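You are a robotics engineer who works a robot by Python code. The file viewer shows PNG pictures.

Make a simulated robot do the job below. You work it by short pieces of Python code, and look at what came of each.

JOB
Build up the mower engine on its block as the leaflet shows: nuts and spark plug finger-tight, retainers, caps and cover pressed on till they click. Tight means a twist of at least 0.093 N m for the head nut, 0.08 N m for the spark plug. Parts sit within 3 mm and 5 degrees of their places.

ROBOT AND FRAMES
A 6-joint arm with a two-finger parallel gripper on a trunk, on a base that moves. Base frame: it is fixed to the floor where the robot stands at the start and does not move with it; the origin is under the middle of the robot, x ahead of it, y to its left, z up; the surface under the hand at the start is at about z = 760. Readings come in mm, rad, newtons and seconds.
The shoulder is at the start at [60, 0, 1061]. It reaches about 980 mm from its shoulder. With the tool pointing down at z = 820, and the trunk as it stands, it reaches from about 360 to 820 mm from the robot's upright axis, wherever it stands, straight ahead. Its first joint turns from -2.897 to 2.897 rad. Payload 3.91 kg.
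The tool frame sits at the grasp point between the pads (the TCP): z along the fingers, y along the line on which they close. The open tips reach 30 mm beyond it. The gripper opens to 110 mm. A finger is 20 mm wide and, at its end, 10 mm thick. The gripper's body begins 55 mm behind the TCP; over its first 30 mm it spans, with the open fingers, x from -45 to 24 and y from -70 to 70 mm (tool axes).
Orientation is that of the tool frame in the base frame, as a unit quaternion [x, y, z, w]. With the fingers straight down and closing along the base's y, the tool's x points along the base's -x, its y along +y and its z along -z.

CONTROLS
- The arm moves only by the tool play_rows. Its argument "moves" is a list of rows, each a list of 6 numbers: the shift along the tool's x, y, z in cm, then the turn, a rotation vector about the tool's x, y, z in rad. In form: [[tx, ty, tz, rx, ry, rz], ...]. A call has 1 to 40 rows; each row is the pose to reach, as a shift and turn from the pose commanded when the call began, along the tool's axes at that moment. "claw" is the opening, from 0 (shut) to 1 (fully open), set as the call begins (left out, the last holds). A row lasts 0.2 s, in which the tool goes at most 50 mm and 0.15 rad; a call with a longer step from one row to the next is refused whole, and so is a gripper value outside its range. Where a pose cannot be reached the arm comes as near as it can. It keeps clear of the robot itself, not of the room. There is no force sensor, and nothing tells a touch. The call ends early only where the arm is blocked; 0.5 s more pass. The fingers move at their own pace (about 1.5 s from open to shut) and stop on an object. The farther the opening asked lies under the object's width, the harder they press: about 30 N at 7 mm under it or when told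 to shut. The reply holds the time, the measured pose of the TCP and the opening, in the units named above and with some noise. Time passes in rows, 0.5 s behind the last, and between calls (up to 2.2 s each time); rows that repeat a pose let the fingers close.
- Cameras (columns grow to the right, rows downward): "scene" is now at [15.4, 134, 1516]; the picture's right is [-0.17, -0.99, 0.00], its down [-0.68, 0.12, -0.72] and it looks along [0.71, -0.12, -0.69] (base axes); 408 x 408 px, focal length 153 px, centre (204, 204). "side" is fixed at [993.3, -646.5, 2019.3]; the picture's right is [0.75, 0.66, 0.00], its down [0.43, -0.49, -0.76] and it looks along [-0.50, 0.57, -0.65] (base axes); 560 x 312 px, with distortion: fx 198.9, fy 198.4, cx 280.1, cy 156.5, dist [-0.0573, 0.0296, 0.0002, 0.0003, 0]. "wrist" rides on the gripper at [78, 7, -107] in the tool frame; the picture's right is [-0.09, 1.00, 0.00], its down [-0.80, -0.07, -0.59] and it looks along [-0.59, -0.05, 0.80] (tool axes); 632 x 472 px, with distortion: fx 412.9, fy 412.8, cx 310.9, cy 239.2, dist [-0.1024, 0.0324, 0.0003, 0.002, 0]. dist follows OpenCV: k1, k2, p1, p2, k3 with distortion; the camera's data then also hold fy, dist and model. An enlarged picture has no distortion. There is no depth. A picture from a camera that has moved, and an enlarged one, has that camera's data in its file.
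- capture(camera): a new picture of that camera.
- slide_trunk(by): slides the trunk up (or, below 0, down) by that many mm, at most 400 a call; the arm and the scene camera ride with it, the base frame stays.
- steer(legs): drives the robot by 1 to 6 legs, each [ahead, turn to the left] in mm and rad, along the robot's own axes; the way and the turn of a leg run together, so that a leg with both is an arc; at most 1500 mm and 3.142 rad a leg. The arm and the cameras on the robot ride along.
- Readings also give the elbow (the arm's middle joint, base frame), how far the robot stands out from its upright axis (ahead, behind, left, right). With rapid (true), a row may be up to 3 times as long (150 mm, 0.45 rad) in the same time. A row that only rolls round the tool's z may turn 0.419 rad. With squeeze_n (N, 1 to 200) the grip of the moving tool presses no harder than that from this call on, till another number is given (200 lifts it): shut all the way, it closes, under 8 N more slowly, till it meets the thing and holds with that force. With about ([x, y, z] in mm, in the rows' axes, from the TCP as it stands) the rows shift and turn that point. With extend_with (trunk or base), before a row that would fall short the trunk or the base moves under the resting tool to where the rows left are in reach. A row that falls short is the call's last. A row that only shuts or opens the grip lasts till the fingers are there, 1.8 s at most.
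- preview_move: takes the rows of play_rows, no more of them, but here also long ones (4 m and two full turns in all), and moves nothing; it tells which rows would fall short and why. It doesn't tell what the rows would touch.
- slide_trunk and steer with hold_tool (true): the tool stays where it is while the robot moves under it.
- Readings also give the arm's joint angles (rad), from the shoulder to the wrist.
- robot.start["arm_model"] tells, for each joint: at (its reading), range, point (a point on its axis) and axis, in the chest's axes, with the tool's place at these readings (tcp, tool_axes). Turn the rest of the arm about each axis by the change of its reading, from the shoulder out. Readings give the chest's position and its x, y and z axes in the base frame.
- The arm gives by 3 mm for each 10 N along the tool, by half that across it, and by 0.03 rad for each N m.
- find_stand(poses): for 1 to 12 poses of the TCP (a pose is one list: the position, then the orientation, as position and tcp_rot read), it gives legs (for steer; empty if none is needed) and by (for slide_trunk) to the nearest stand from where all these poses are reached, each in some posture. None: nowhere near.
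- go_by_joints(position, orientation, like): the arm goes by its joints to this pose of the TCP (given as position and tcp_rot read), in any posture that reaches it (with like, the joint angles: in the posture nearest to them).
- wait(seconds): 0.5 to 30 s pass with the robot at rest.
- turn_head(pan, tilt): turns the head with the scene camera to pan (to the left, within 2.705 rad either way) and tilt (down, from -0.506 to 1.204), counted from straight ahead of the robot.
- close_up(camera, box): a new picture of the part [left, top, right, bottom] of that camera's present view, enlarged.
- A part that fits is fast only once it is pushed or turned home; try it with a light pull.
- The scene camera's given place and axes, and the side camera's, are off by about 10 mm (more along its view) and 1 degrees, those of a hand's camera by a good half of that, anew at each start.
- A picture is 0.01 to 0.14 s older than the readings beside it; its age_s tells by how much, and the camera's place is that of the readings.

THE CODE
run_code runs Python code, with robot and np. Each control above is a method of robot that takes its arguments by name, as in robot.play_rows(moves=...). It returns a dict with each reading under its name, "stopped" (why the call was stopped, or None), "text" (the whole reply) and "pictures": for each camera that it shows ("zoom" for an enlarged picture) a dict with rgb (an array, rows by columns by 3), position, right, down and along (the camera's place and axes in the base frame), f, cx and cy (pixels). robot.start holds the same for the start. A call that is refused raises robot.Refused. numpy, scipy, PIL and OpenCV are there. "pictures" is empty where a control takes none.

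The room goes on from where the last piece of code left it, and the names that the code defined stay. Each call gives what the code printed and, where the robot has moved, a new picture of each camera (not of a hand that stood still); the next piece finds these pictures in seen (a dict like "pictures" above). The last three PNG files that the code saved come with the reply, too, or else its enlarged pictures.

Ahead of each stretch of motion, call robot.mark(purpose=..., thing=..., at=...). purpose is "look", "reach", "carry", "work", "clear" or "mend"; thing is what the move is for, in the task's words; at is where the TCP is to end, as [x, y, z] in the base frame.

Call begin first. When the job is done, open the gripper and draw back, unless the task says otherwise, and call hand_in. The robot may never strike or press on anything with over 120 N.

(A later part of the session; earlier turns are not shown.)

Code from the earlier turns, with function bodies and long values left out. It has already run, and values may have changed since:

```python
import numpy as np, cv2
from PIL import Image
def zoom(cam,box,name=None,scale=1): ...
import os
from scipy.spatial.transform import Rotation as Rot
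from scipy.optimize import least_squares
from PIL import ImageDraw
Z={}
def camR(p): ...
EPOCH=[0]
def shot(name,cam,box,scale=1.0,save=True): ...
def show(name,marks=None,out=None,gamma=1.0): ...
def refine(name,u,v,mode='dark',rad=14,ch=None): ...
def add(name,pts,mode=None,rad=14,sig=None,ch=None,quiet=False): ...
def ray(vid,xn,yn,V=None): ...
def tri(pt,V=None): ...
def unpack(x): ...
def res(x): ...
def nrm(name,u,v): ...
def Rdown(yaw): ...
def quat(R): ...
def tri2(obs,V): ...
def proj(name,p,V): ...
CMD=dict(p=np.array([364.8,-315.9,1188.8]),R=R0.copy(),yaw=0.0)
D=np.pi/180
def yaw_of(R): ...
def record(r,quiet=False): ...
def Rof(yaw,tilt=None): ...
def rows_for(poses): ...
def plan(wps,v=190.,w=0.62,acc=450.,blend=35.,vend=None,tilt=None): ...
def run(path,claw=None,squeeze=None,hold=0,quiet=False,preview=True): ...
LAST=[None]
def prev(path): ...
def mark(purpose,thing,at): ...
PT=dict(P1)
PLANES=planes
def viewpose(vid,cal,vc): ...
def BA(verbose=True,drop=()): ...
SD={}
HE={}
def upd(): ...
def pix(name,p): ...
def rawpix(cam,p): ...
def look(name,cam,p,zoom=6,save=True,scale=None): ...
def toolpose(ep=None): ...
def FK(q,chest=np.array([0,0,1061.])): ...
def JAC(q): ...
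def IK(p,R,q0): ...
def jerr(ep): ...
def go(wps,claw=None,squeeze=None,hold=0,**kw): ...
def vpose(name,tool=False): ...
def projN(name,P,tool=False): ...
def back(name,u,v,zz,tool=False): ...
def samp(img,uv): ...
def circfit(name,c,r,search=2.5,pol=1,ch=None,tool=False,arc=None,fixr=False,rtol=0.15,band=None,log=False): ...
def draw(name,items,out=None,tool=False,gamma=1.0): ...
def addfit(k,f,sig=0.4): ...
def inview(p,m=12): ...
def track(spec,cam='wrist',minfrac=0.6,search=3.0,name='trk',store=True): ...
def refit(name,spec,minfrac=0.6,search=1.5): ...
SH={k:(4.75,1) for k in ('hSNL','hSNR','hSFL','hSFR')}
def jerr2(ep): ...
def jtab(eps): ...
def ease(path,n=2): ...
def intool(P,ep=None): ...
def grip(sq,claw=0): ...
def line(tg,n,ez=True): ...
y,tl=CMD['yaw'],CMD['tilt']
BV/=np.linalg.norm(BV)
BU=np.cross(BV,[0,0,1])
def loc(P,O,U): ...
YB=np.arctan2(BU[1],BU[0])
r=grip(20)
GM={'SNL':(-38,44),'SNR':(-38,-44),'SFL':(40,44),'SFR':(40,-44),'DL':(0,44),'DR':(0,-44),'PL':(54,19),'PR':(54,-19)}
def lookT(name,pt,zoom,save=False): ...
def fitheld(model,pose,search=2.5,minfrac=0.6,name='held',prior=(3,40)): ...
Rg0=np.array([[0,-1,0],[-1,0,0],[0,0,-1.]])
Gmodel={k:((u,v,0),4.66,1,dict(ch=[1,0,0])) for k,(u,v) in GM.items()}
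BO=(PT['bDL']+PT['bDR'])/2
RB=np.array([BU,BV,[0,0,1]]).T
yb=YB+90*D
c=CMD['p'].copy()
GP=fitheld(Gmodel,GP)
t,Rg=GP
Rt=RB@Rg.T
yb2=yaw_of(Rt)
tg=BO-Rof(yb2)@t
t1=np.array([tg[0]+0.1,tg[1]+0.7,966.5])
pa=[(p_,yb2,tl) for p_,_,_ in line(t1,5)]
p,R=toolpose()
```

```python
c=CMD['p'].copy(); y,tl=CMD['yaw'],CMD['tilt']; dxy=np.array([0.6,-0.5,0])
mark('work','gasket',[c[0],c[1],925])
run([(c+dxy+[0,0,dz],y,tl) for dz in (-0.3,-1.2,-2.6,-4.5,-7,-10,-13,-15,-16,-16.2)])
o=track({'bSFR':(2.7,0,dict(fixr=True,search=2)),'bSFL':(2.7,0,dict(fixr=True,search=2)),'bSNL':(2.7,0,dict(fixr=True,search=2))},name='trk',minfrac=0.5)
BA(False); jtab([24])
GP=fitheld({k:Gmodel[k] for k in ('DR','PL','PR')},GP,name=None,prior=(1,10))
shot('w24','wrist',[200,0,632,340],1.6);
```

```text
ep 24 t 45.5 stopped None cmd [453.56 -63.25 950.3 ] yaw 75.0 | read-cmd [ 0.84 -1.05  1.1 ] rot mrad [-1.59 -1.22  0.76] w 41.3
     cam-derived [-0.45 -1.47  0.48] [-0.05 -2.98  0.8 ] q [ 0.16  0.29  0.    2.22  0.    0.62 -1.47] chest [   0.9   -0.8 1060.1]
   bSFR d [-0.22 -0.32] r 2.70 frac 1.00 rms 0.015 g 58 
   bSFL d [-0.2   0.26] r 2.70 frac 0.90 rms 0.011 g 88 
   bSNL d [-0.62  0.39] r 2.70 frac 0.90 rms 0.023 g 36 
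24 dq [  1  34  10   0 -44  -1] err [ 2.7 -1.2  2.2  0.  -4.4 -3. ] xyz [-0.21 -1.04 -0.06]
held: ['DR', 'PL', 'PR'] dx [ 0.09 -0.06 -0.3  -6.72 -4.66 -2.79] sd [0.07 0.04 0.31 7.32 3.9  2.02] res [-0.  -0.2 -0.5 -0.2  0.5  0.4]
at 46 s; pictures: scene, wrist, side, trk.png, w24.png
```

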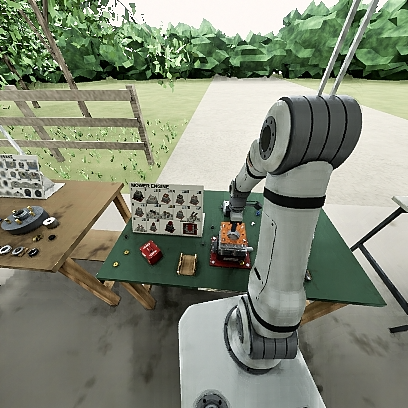

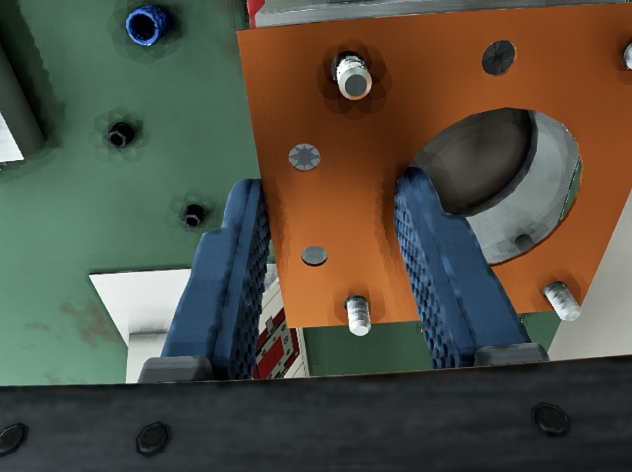

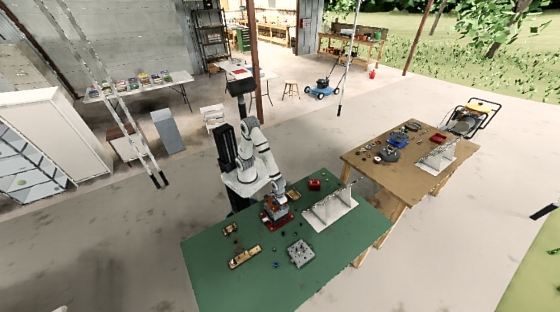

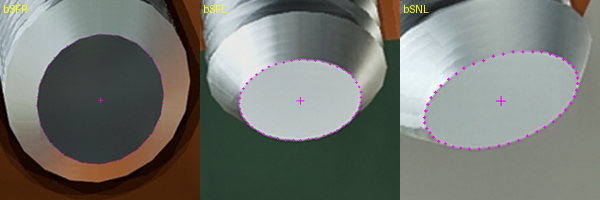

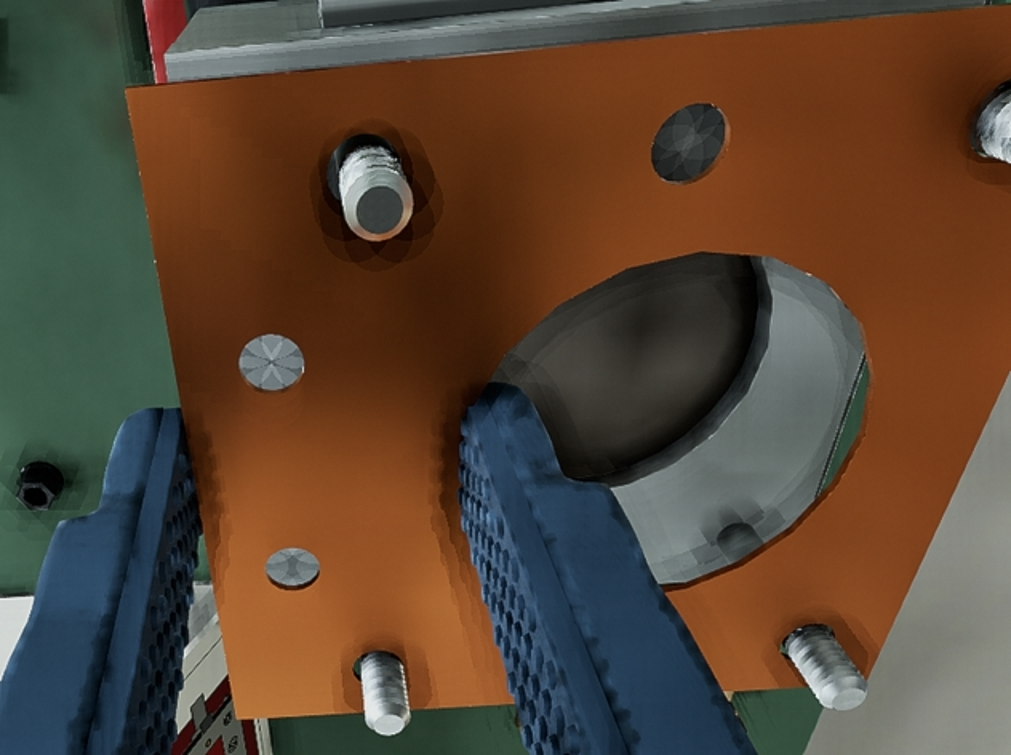

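```python
t1=np.array([453.0,-63.1,925.3])
run(line(t1,9),hold=1)
o=track({'bSFR':(2.7,0,dict(fixr=True,search=2)),'bSFL':(2.7,0,dict(fixr=True,search=2)),'bSNL':(2.7,0,dict(fixr=True,search=2))},name=None,minfrac=0.5)
BA(False); jtab([25])
GP2=fitheld({k:Gmodel[k] for k in ('PL','PR','SFR')},GP,name=None,prior=(1,10))
shot('w25','wrist',[200,0,632,340],1.6);
```

```text
ep 25 t 47.6 stopped None cmd [453.  -63.1 925.3] yaw 75.0 | read-cmd [-0.7 -1.2 -1. ] rot mrad [-1.96 -4.02  0.76] w 41.3
     cam-derived [-1.92 -0.71  0.34] [-0.82 -3.64  0.77] q [ 0.16  0.34  0.    2.24  0.    0.55 -1.47] chest [   0.9   -0.8 1060.1]
   bSFR d [-0.7   0.56] r 2.70 frac 0.89 rms 0.017 g 68 
25 dq [  0  53  17   0 -70   0] err [ 3.2 -3.6  5.5 -0.7 -6.  -3.2] xyz [-1.26 -1.17  0.16]
held: ['PL'] dx [ 0.03  0.03  0.02 -0.13  0.05  0.09] sd [0.74 0.2  0.83 9.54 9.94 9.14] res [-0.  0.]
at 48 s; pictures: scene, wrist, side, w25.png
```

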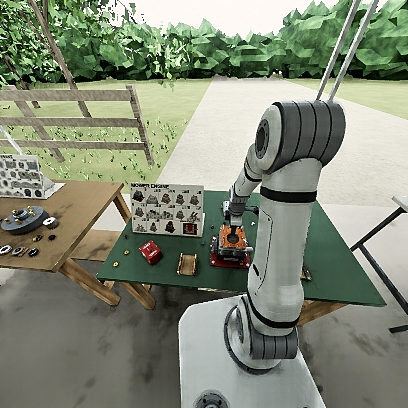

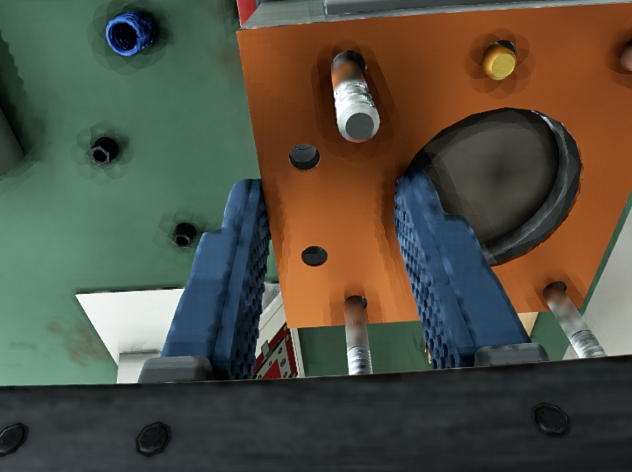

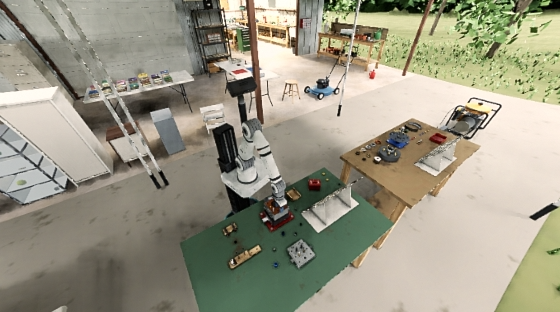

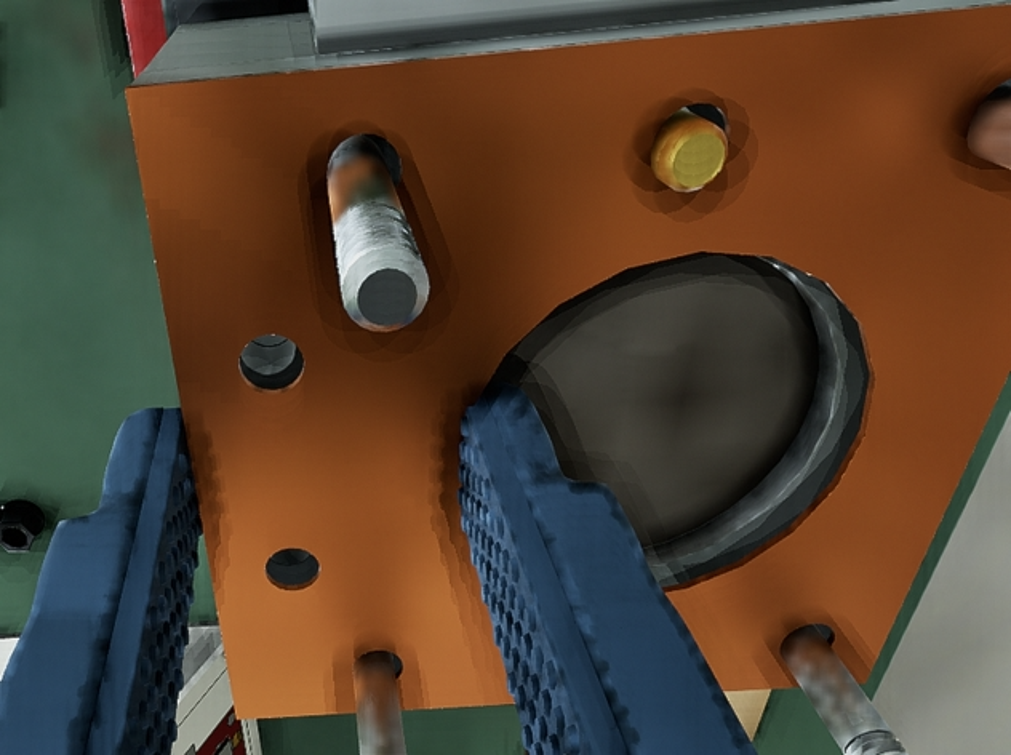

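```python
mark('clear','gasket',CMD['p'])
run([(CMD['p'].copy(),CMD['yaw'],CMD['tilt'])]*2,claw=54)
shot('w26','wrist',[200,0,632,340],1.6)
track({'bSFR':(2.7,0,dict(fixr=True,search=2))},name=None); BA(False)
for k in ('PL','PR'):
    for hh in (1.5,2,3):
        P_=BO+RB@np.array([*GM[k],hh]); look('tmpz','wrist',P_,6,save=False)
        f=circfit('tmpz',P_,4.66,search=2,pol=1,ch=[1,0,0]); print(k,hh,RB.T@(f['c']-P_),round(f['r'],2),f['frac'])
HO=(PT['hDL']+PT['hDR'])/2; HV=PT['hDL']-PT['hDR']; HV[2]=0; HV/=np.linalg.norm(HV); HU=np.cross(HV,[0,0,1])
print('head',HO,np.degrees(np.arctan2(HU[1],HU[0])))
for k in sorted(PT):
    if k[0]=='h' and k in SD: print(k,loc(PT[k],HO,HU))
for nm,pts in (('w_head',dict(cNL=(186,606),cNR=(698,671),finNL=(143,620),finNR=(690,692),hexL=(470,358),hexR=(647,382))),):
    for k,(u,v) in pts.items(): print(k,loc(back(nm,u,v,HO[2]),HO,HU))
for k,(u,v) in dict(VL=(458,580),VR=(640,605),gL=(431,488),gR=(606,513),sL=(509,466),sR=(697,493)).items():
    print(k,[loc(back('w_head',u,v,HO[2]+h),HO,HU) for h in ((30,35,40,45) if k[0]!='g' else (8,10,12))])
print([loc(back('w_head',335,73,HO[2]-h),HO,HU) for h in (26,28,30,32)])
```

```text
ep 26 t 48.6 stopped None cmd [453.  -63.1 925.3] yaw 75.0 | read-cmd [-0.6 -1.2 -1.1] rot mrad [-1.96 -4.02  0.76] w 54.3
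     cam-derived [-1.82 -0.72  0.23] [-0.85 -3.6   0.68] q [ 0.16  0.34  0.    2.24  0.    0.55 -1.47] chest [   0.9   -0.8 1060.1]
   bSFR d [-0.59  0.53] r 2.70 frac 0.93 rms 0.017 g 73 
PL 1.5 [-0.51 -0.24  0.  ] 4.69 0.925
PL 2 [-0.54 -0.63  0.  ] 4.68 0.9083333333333333
PL 3 [-0.63 -1.42  0.  ] 4.64 0.95
PR 1.5 [-0.11 -0.69  0.  ] 4.06 0.6083333333333333
PR 2 [-0.15 -0.92  0.  ] 4.04 0.5833333333333334
PR 3 [-0.22 -1.39  0.  ] 4.01 0.6166666666666667
head [ 714.3  -162.2   788.82] 165.06752309770835
hCFL [67.97 56.06 -0.02]
hCFR [ 67.97 -55.93  -0.02]
hDL [-0.   44.01 -0.02]
hDR [ -0.   -44.01   0.02]
hPL [54.01 18.99  0.  ]
hPR [ 54.02 -19.     0.01]
hPlug [-38.    -0.03  -0.01]
hRL [24.96 19.01 54.67]
hRR [ 25.58 -18.5   55.39]
hSFL [40.   44.02  0.  ]
hSFR [ 40.04 -44.01   0.01]
hSNL [-38.01  43.98  -0.04]
hSNR [-37.95 -44.07  -0.03]
cNL [-51.15  55.5    0.  ]
cNR [-50.16 -60.87   0.  ]
finNL [-56.73  63.5    0.  ]
finNR [-56.51 -61.59   0.  ]
hexL [24.36 18.36  0.  ]
hexR [ 24.75 -19.31   0.  ]
VL [array([-8.98, 16.08, 30.  ]), array([-4.86, 18.72, 35.  ]), array([-0.73, 21.37, 40.  ]), array([ 3.39, 24.01, 45.  ])]
VR [array([ -9.04, -22.57,  30.  ]), array([ -4.92, -19.51,  35.  ]), array([ -0.79, -16.44,  40.  ]), array([  3.33, -13.38,  45.  ])]
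gL [array([-3.8 , 18.58,  8.  ]), array([-2.25, 19.58, 10.  ]), array([-0.7 , 20.57, 12.  ])]
gR [array([ -3.97, -19.44,   8.  ]), array([ -2.41, -18.28,  10.  ]), array([ -0.86, -17.12,  12.  ])]
sL [array([21.32, 16.43, 30.  ]), array([25.11, 19.07, 35.  ]), array([28.9 , 21.71, 40.  ]), array([32.7 , 24.35, 45.  ])]
sR [array([ 21.18, -22.45,  30.  ]), array([ 24.97, -19.39,  35.  ]), array([ 28.76, -16.32,  40.  ]), array([ 32.56, -13.26,  45.  ])]
[array([ 70.07,  56.74, -26.  ]), array([ 68.91,  55.96, -28.  ]), array([ 67.74,  55.17, -30.  ]), array([ 66.58,  54.39, -32.  ])]
at 49 s; pictures: scene, wrist, side, w26.png
```

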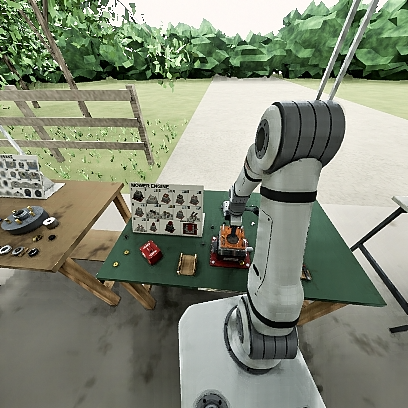

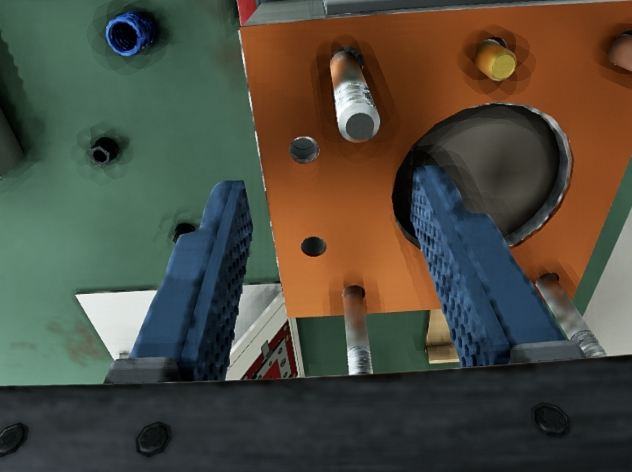

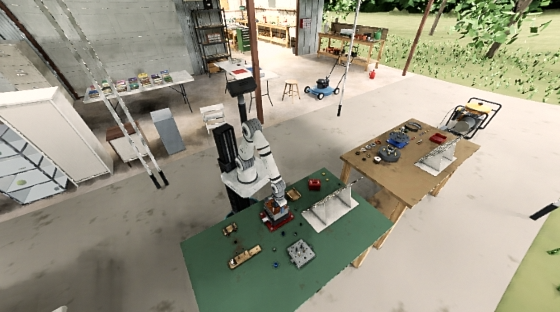

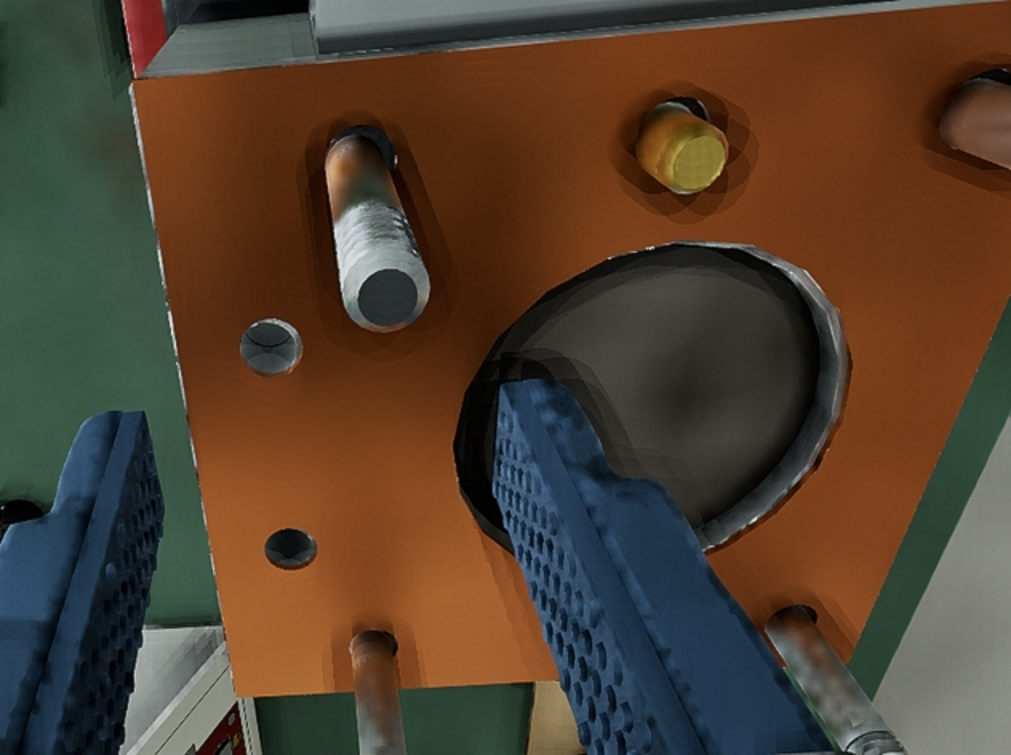

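```python
RH=np.array([HU,HV,[0,0,1]]).T
dA=np.array([30,38,0])/np.hypot(30,38); nA=np.array([dA[1],-dA[0],0])
gH=np.array([10,0,0])+1.5*dA
nw=RH@nA; yH=np.arctan2(-nw[1],-nw[0]); print(yH/D)
tg=HO+RH@gH; tg[2]=895; c=CMD['p'].copy()
pa=ease(plan([([c[0],c[1],1000],None),([tg[0]-30,tg[1]+10,985],yH+5*D),(tg,yH)],blend=[15,35],w=0.7,acc=300),2)
print(len(pa),prev(pa+[(np.r_[tg[:2],z],yH,np.zeros(3)) for z in (860,828)]))
mark('reach','cylinder head',[tg[0],tg[1],828])
run(pa)
shot('w27','wrist',[0,0,632,472],1.6)
for k,m in dict(hVL=(-5,19,35),hVR=(-5,-19,35)).items(): PT[k]=HO+RH@np.array(m)
SHP={k:(1.7,-1,dict(rtol=0.3,search=1.5)) for k in ('hRL','hRR','hVL','hVR')}
track(SH,name=None); BA(False); track(SHP,minfrac=0.5)
look('w27b','wrist',HO+RH@np.array([10,0,20]),2.2);
```

```text
-53.22264009453471
25 every row is in reach
ep 27 t 53.7 stopped None cmd [ 703.44 -160.52  895.  ] yaw -53.2 | read-cmd [ 0.86 -0.88 -1.9 ] rot mrad [5.37 1.79 6.09] w 54.3
     cam-derived [ 0.32 -2.32 -1.02] [5.48 1.43 6.64] q [0.25 0.91 0.   1.26 0.01 0.97 0.67] chest [   1.    -0.8 1060.1]
   hSFL d [2.38 3.  ] r 3.98 frac 0.12 rms 0.048 g 5 REJECT
   hPL d [-2.94  2.06] r 3.45 frac 0.12 rms 0.052 g 15 REJECT
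   hPR d [-0.93 -1.9 ] r 3.46 frac 0.42 rms 0.054 g 26 REJECT
   hRR d [-1.56  0.75] r 1.46 frac 0.38 rms 0.059 g 31 REJECT
   hVL d [ 1.21 -1.77] r 2.17 frac 0.19 rms 0.065 g 15 REJECT
at 54 s; pictures: scene, wrist, side, w27.png, trk.png, w27b.png
```

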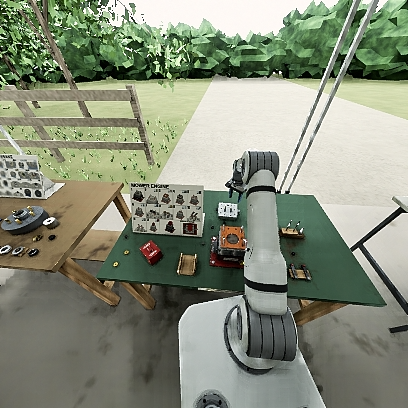

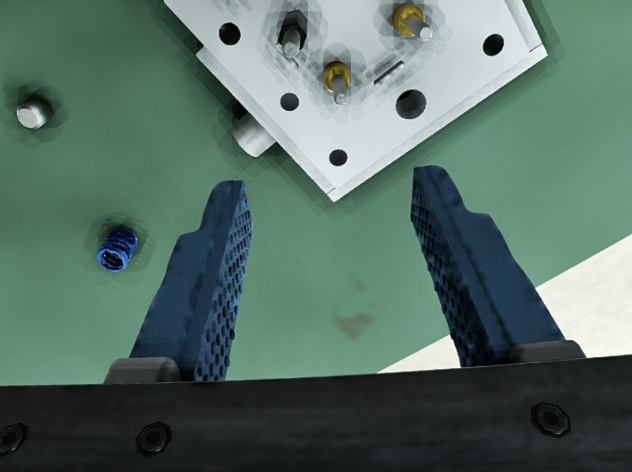

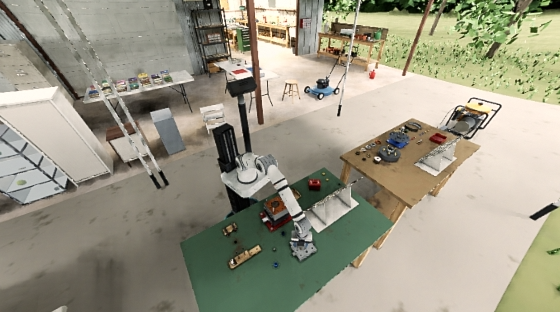

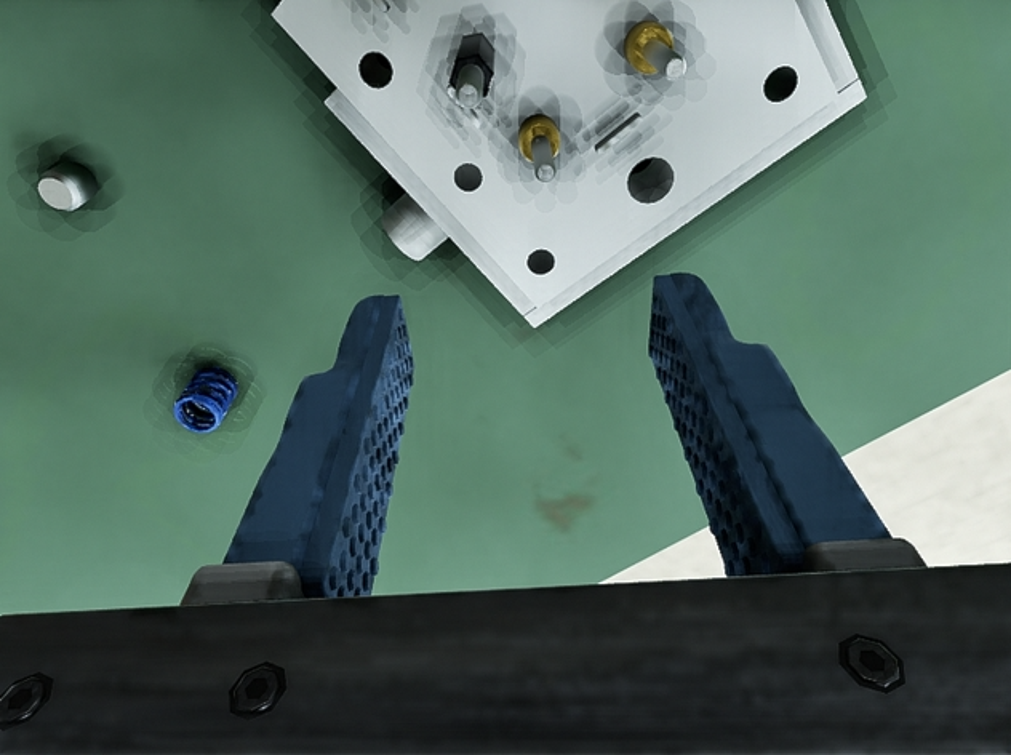

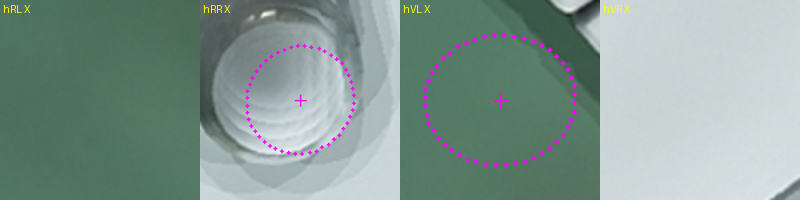

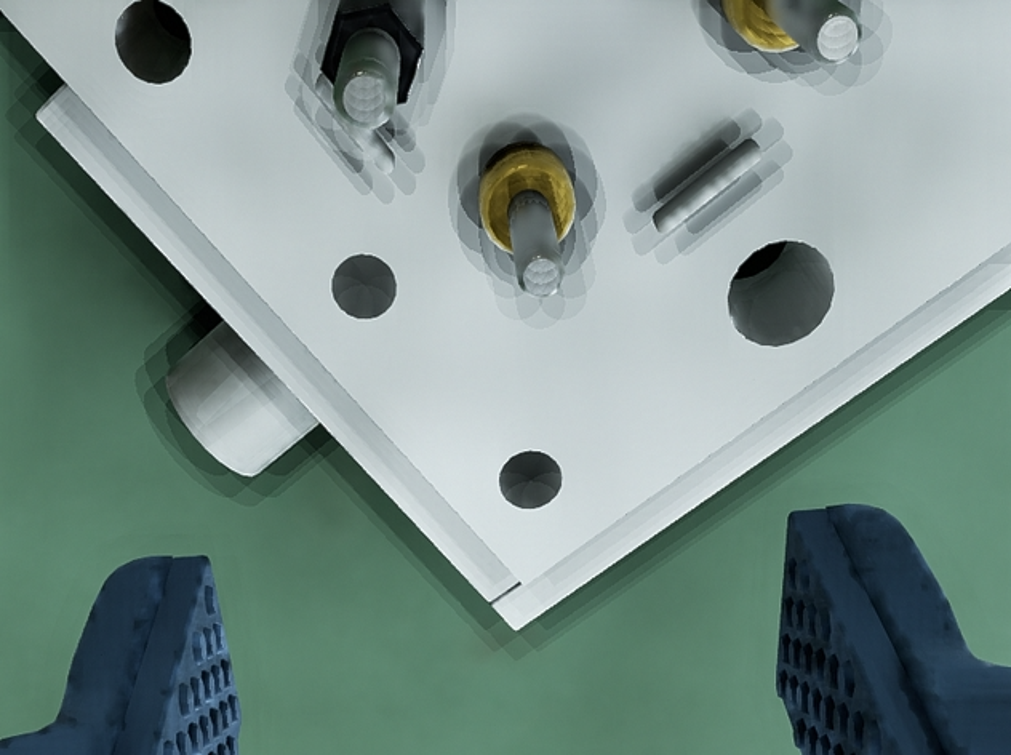

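```python
z=shot('s27','scene',[205,190,273,258],2.5)
show('s27',{k:pix('s27',PT[k]) for k in ('hSNL','hSNR','hSFL','hSFR','hPlug','bSFL','bSFR','bSNL','bSNR','boltFL','nutA','nutB','cap1','spr1')})
z=shot('d27','side',[255,215,348,267],2)
show('d27',{k:pix('d27',PT[k]) for k in ('hSNL','hSNR','hSFL','hSFR','hPlug','bSFL','bSFR','bSNL','bSNR','boltFL','nutA','nutB','cap1','spr1')})
show('w27',{k:pix('w27',PT[k]) for k in ('hSNL','hSNR','hSFL','hSFR','hPlug','cap1','spr1')})
print(LAST[0]['text'])
```

```text
time_s: 53.7
position: [704.3, -161.4, 893.1]
tcp_rot: [0.445, 0.895, 0.002, -0.002]
width: 54.3
joint angles: [0.246, 0.908, 0.0, 1.264, 0.005, 0.972, 0.674]
elbow: [387.7, -81.2, 1275.5]
joints allow a turn about the tool's z of: [2.269, -3.665]
trunk travel left (down, up): [-486.0, 124.0]
robot x, y, heading: [2.4, 0.7, 0.0]
stands out: [764.0, 260.0, 263.0, 263.0]
chest position: [1.0, -0.8, 1060.1]
chest axes: [[1.0, 0.0, -0.0002], [0.0, 1.0, 0.0], [0.0002, 0.0, 1.0]]
head pan, tilt: [-0.173, 0.763]
at 54 s; pictures: s27.png, d27.png, w27.png
```

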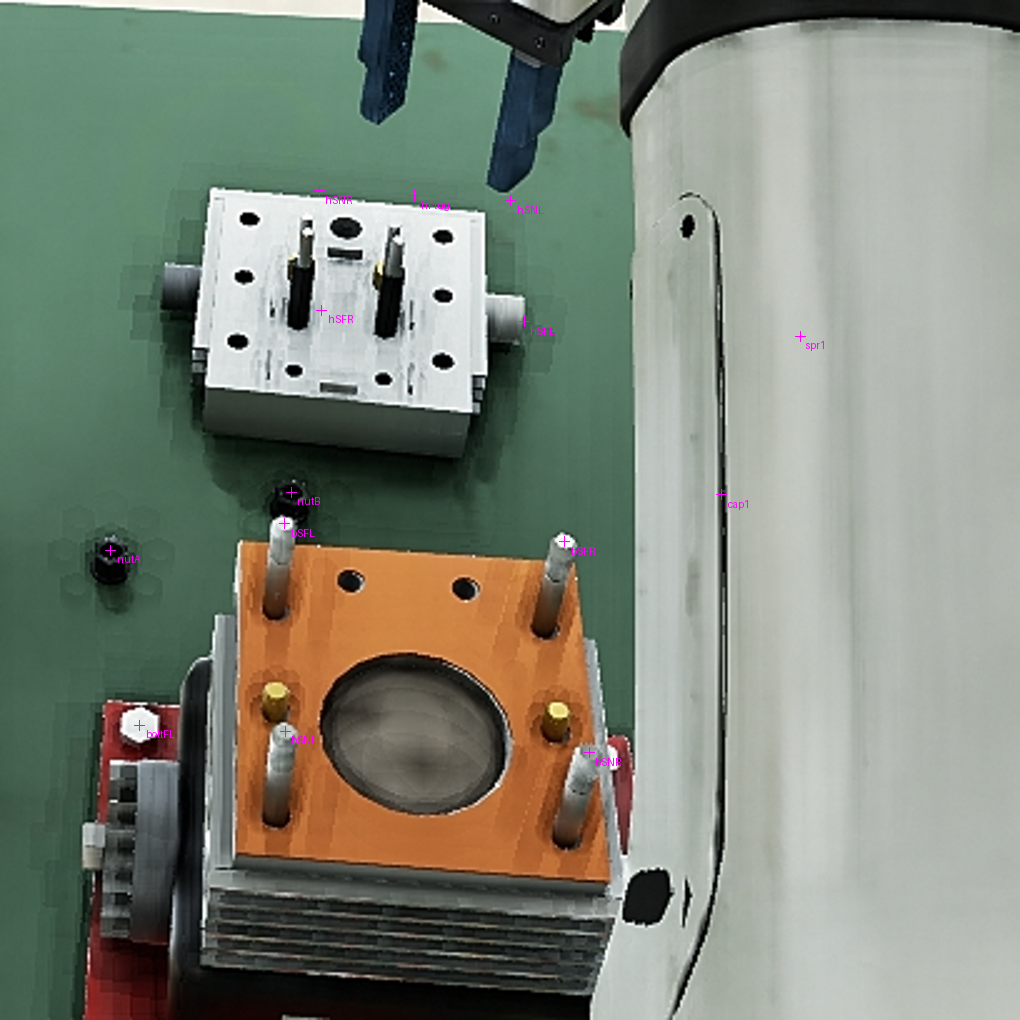

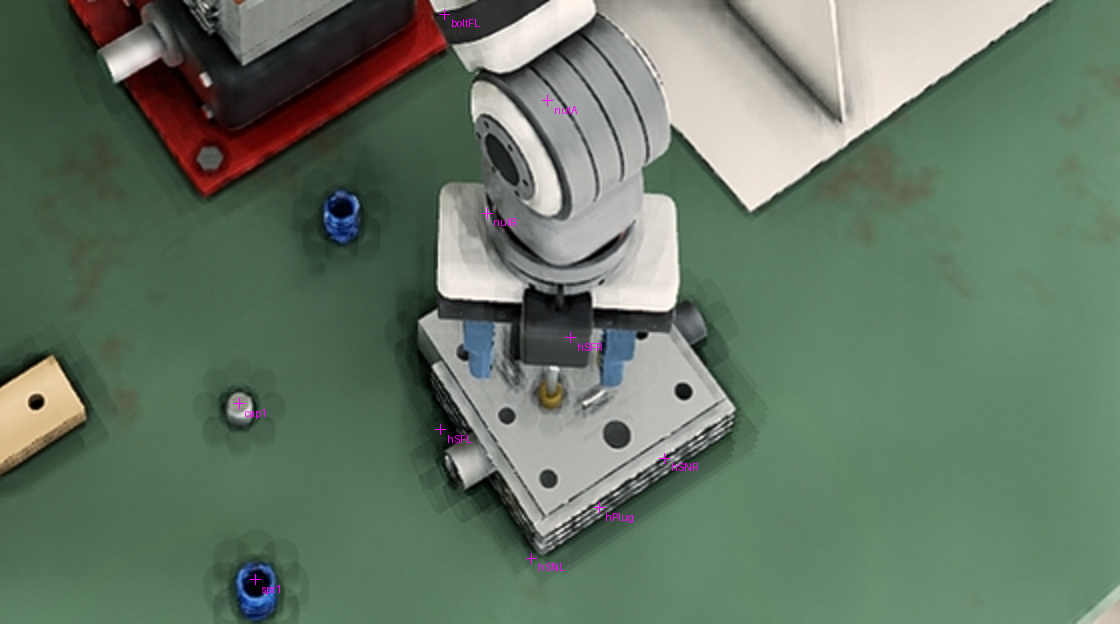

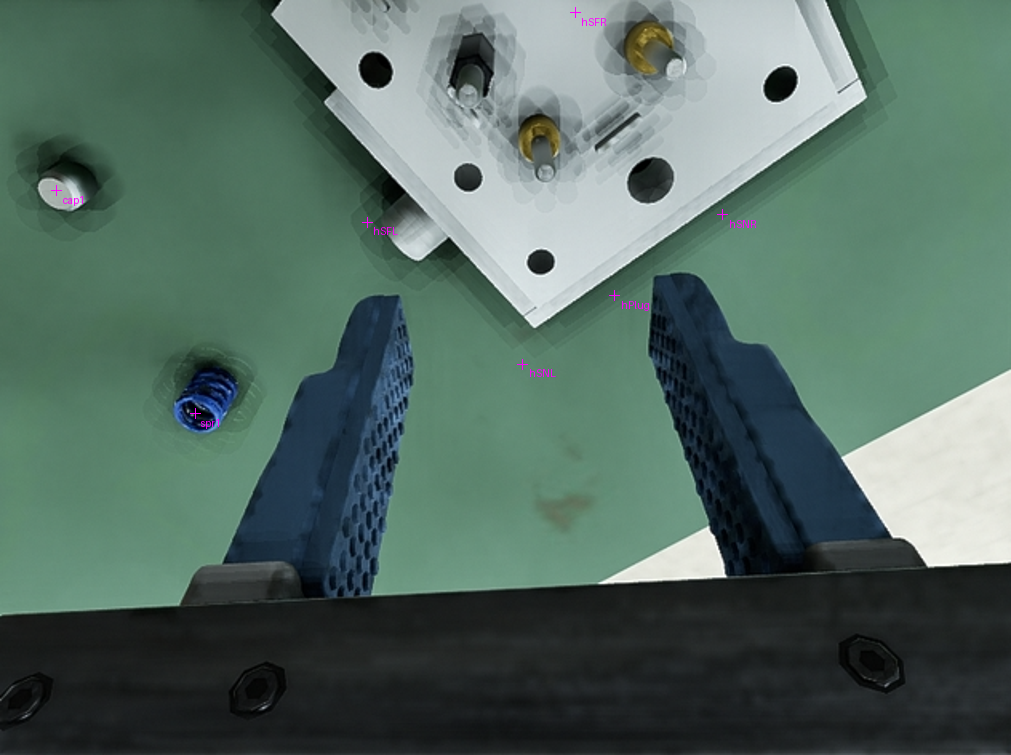

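```python
HM={'SNL':(-38,44,0),'SNR':(-38,-44,0),'SFL':(40,44,0),'SFR':(40,-44,0),'DL':(0,44,0),'DR':(0,-44,0),'PL':(54,19,0),'PR':(54,-19,0),'Plug':(-38,0,0),'RL':(25,19,54.6),'RR':(25,-19,54.6),'VL':(-5,19,35),'VR':(-5,-19,35)}
HR={'SNL':4.75,'SNR':4.75,'SFL':4.75,'SFR':4.75,'DL':4.4,'DR':4.4,'PL':3.66,'PR':3.66,'Plug':7.4}
def rigid2d(model,pts):
    ks=list(pts); A=np.array([model[k][:2] for k in ks],float); B=np.array([pts[k][:2] for k in ks])
    a,b=A-A.mean(0),B-B.mean(0); th=np.arctan2((a[:,0]*b[:,1]-a[:,1]*b[:,0]).sum(),(a*b).sum())
    R=Rot.from_euler('z',th).as_matrix(); t=np.r_[B.mean(0)-R[:2,:2]@A.mean(0),np.mean([pts[k][2]-model[k][2] for k in ks])]
    return t,R,th,np.abs(A@R[:2,:2].T+t[:2]-B).max()
pp={k:back('s27',u,v,HO[2]) for k,(u,v) in dict(SNR=(249,218),SNL=(443,236),DR=(244,276),DL=(443,295),SFR=(238,341),SFL=(442,361),PR=(294,371),PL=(383,379),Plug=(345,228)).items()}
t,R,th,e=rigid2d(HM,pp); print(t,th/D,e,t-HO)
for k,m in HM.items(): PT['i'+k]=t+R@np.array(m)
SI={'i'+k:(r,1) for k,r in HR.items()}
refit('s27',SI); refit('d27',{k:SI[k] for k in ('iSNL','iSNR','iDL','iPlug')})
refit('s27',{'bSFL':(2.7,-1),'bSFR':(2.7,-1)})
add('s27',dict(boltFL=(139,724)),'bright',20,ch=[0,.5,.5])
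track({**SI,'cap1':(5.5,-1)},search=4)
PLANES.append(list(SI)); BA()
t,R,th,e=rigid2d(HM,{k[1:]:PT[k] for k in SI if k in SD}); print(t,th/D,e); HO2,RH2=t,R
for k in ('RL','RR','VL','VR'): PT['i'+k]=t+R@np.array(HM[k])
look('w27c','wrist',PT['iRL']-[0,0,20],5); look('w27d','wrist',PT['iVR']-[0,0,20],5); jtab([27])
```

```text
[ 700.02 -122.74  788.82] 161.92436274182063 0.5747139092262614 [-14.28  39.46   0.  ]
skip s27 bSFL (np.float64(3.34), np.float64(0.725))
   iSNL d [-1.21  0.87] r 4.78 frac 1.00 rms 0.020 g 96 
   iSNR d [-1.47  0.99] r 4.77 frac 1.00 rms 0.025 g 128 
   iSFL d [-1.31  0.59] r 4.77 frac 0.97 rms 0.026 g 125 
   iDL d [-1.26  0.72] r 4.49 frac 1.00 rms 0.022 g 92 
   iPlug d [-1.35  0.92] r 7.35 frac 1.00 rms 0.036 g 82 
   cap1 d [-0.18 -1.47] r 5.50 frac 0.69 rms 0.012 g 112 
rms 0.46 n 638
wrist [-7.2  -5.65 17.62 -5.27  5.63 -2.46] +- [0.13 0.31 0.44 0.83 0.86 0.71]
scene [-10.2    2.57  -0.26   7.03 -13.71   6.22] +- [0.84 0.78 0.84 0.83 0.95 0.81]
side [  4.21  -2.14  -0.76   6.38 -12.12  14.19] +- [1.9  1.64 1.38 1.07 1.22 1.04]
cam in tool [ 72.73  -0.79 -89.47] {'a': [9.97, 3.93, 29.8], 'b': [9.58, 0.65, 30.13], 'c': [9.56, 14.62, 1.29], 'd': [-9.61, 0.66, 30.07]}
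('wrist', 23) [-0.72  0.17 -0.25 -0.05  0.48  0.63]
('wrist', 24) [ 0.06  0.53 -0.43 -0.41 -0.49 -0.34]
('wrist', 25) [ 0.57 -0.41 -0.16 -0.2  -0.23 -0.11]
('wrist', 26) [ 0.51 -0.42 -0.16 -0.2  -0.21 -0.1 ]
('wrist', 27) [ 0.5  -0.47 -1.14  1.94 -2.35 -6.71]
[ 699.71 -122.38  787.24] 161.70493808402097 0.15592395321472452
27 dq [  85  557 -968    0  410 2153] err [  6.2   6.7  -7.    9.    1.2 -11.3] xyz [ 0.63 -2.87 -2.19]
at 54 s; pictures: trk.png, w27c.png, w27d.png
```

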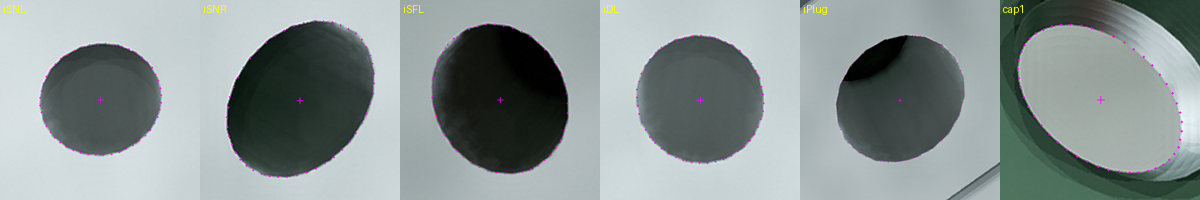

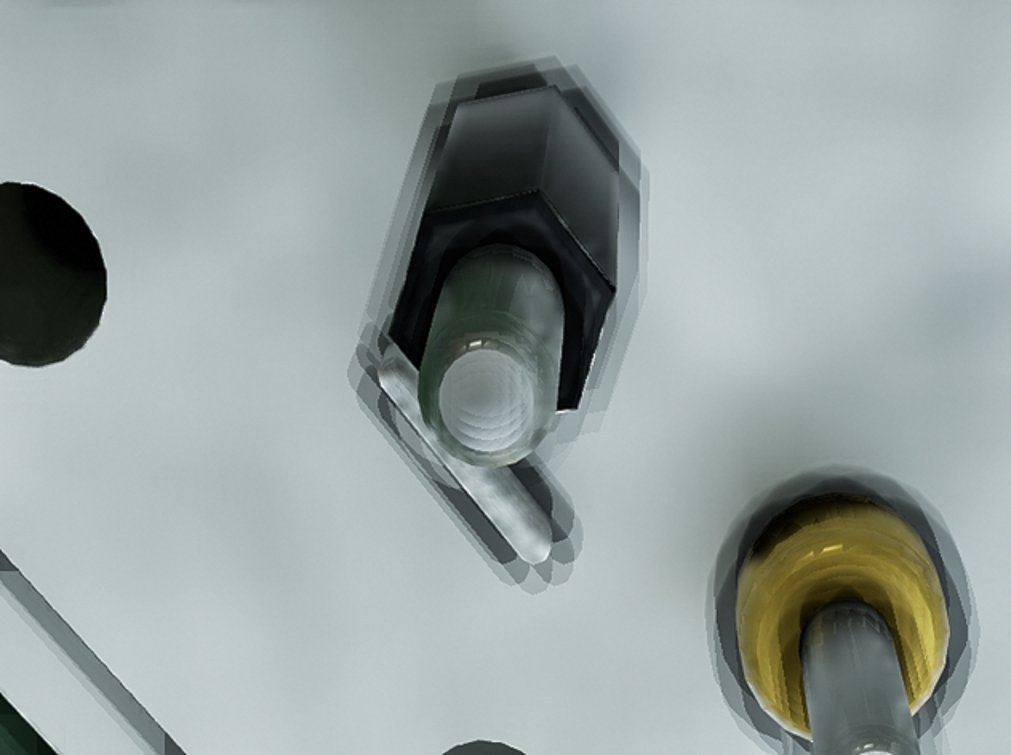

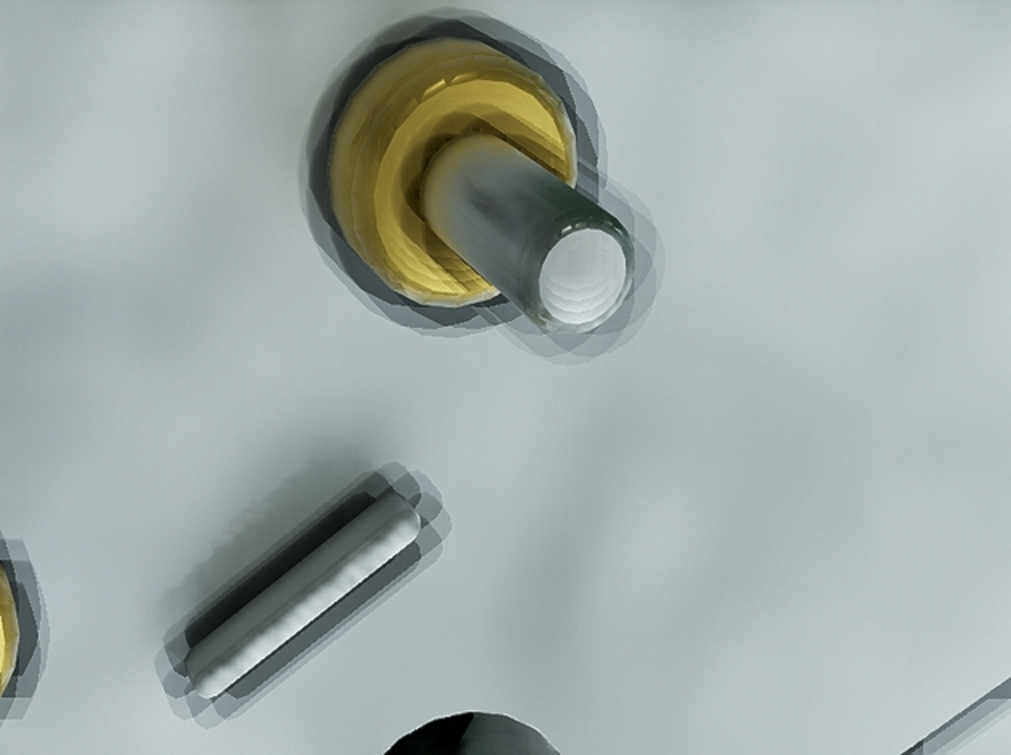

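```python
a=52.6*D; dA=np.array([np.cos(a),np.sin(a),0]); nA=np.array([dA[1],-dA[0],0]); gH=np.array([10.7,1.5,0])
nw=RH2@nA; yH=np.arctan2(-nw[1],-nw[0]); tg=HO2+RH2@gH+[0,0,40.3]; print(tg,yH/D)
mark('reach','cylinder head',tg)
run(ease(plan([([tg[0],tg[1],888],yH),(tg,yH)],v=80,acc=160,blend=8),3),claw=72)
track(SI,search=4,name=None); BA(False); jtab([28])
shot('w28','wrist',[0,0,632,472],1.6)
t,R,th,e=rigid2d(HM,{k[1:]:PT[k] for k in SI if k in SD}); print(t,th/D,e); HO2,RH2=t,R
for k in ('RL','RR','VL','VR'): PT['i'+k]=t+R@np.array(HM[k]); print(k,intool(PT['i'+k]))
show('w28',{k:pix('w28',PT['i'+k]) for k in HM})
```

```text
[ 689.08 -120.44  827.54] -55.69506191597904
ep 28 t 56.2 stopped None cmd [ 689.08 -120.44  827.54] yaw -55.7 | read-cmd [ 1.02  0.34 -0.24] rot mrad [3.64 2.6  2.73] w 72.1
     cam-derived [-0.34 -1.39 -1.03] [3.77 0.65 2.27] q [0.19 0.95 0.   1.38 0.   0.81 0.78] chest [   0.9   -0.8 1060.1]
   iSNL d [ 1.72 -2.02] r 5.08 frac 0.20 rms 0.054 g 9 REJECT
   iSNR d [3.69 1.96] r 5.39 frac 0.12 rms 0.050 g 7 REJECT
   iSFL d [1.46 3.28] r 4.93 frac 0.30 rms 0.052 g 29 REJECT
   iSFR d [-4.28 -3.81] r 5.56 frac 0.12 rms 0.048 g 2 REJECT
   iDL d [ 0.05 -2.55] r 4.15 frac 0.13 rms 0.037 g 25 REJECT
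   iDR d [-0.7  -3.61] r 3.85 frac 0.07 rms 0.034 g 2 REJECT
   iPL d [-0.74 -1.82] r 2.94 frac 0.16 rms 0.049 g 69 REJECT
   iPlug d [2.29 3.97] r 7.57 frac 0.13 rms 0.048 g 8 REJECT
28 dq [ -55   50  112    0 -162   98] err [ 3.4  2.1 -1.2  5.   0.4 -9.1] xyz [-0.34 -1.39 -1.03]
[ 699.71 -122.38  787.24] 161.70493808400744 0.1559240134758113
RL [  1.79 -21.5  -15.35]
RR [ 24.8    8.74 -15.22]
VL [-22.16  -3.36   4.19]
VR [ 0.86 26.88  4.32]
at 56 s; pictures: scene, wrist, side, w28.png
```

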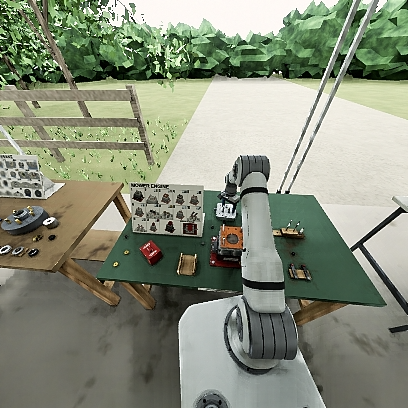

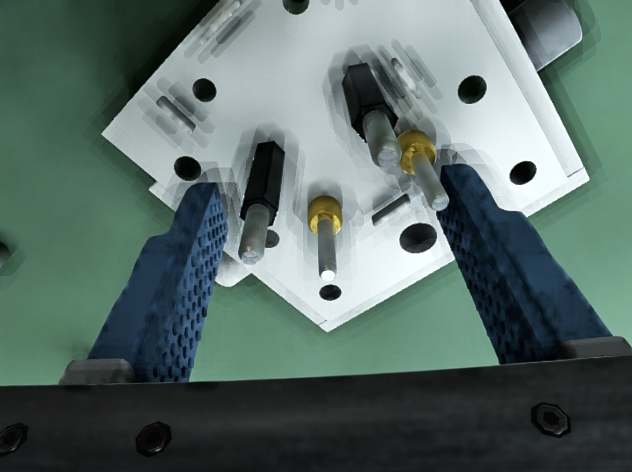

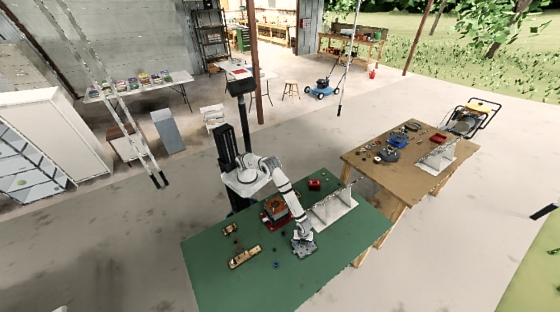

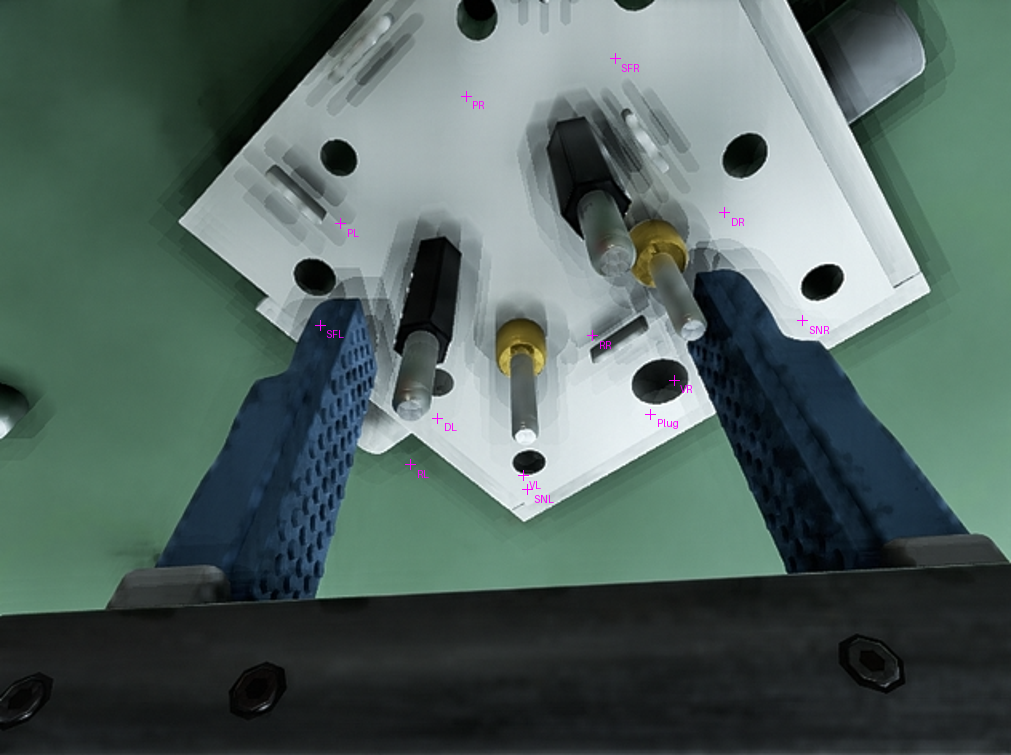

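```python
def headT(name,pts,zt):
    pp={k:back(name,u,v,zt,True) for k,(u,v) in pts.items()}
    pp={k:np.array([v[0],-v[1],-v[2]]) for k,v in pp.items()}
    t,R,th,e=rigid2d(HM,pp); F=np.diag([1,-1,-1.]); return F@t,F@R
HP=headT('w28',dict(PL=(339,157),SFL=(315,277),PR=(477,17),DR=(745,155),SNR=(822,282),Plug=(660,381),SNL=(529,462)),39.3)
Hmodel={k:(HM[k],r,1,{}) for k,r in HR.items()}
HP=fitheld(Hmodel,HP,name=None); print(HP[0])
r=robot.wait(seconds=1.0); record(r)
HP=fitheld(Hmodel,HP); print(HP[0])
for k in ('RL','VR'): print(k,HP[0]+HP[1]@np.array(HM[k]))
p,R=toolpose(); Rw=R@HP[1]; print(p+R@HP[0],np.degrees(np.arctan2(Rw[1,0],Rw[0,0])))
look('s29','scene',PT['nutB'],6);
```

```text
held: ['SNL', 'SNR', 'SFL', 'DR', 'PL', 'Plug'] dx [ 0.31 -0.06 -1.09  0.25 -3.27  0.45] sd [0.03 0.04 0.06 2.05 1.47 0.81] res [ 0.   0.   0.  -0.1  0.  -0.1  0.1 -0.  -0.   0.1 -0.2  0.1]
[ 5.17 10.8  38.21]
ep 29 t 57.2 stopped None cmd [ 689.08 -120.44  827.54] yaw -55.7 | read-cmd [ 1.02  0.34 -0.14] rot mrad [3.64 2.6  0.03] w 72.1
     cam-derived [-0.35 -1.39 -1.03] [3.77 0.69 2.2 ] q [0.19 0.95 0.   1.38 0.   0.81 0.78] chest [   0.9   -0.8 1060.1]
held: ['SNL', 'SNR', 'SFL', 'DR', 'PL', 'Plug'] dx [ 0.01  0.07  0.09 -0.34  0.65 -0.19] sd [0.03 0.04 0.06 2.05 1.47 0.82] res [ 0.   0.1  0.   0.1 -0.1 -0.1 -0.  -0.   0.1  0.1 -0.  -0.1]
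[ 5.18 10.88 38.3 ]
RL [ 14.32 -19.21 -16.28]
VR [12.43 29.17  3.31]
[ 694.75 -111.27  788.25] 160.53433745676685
at 57 s; pictures: scene, wrist, side, held.png, s29.png
```

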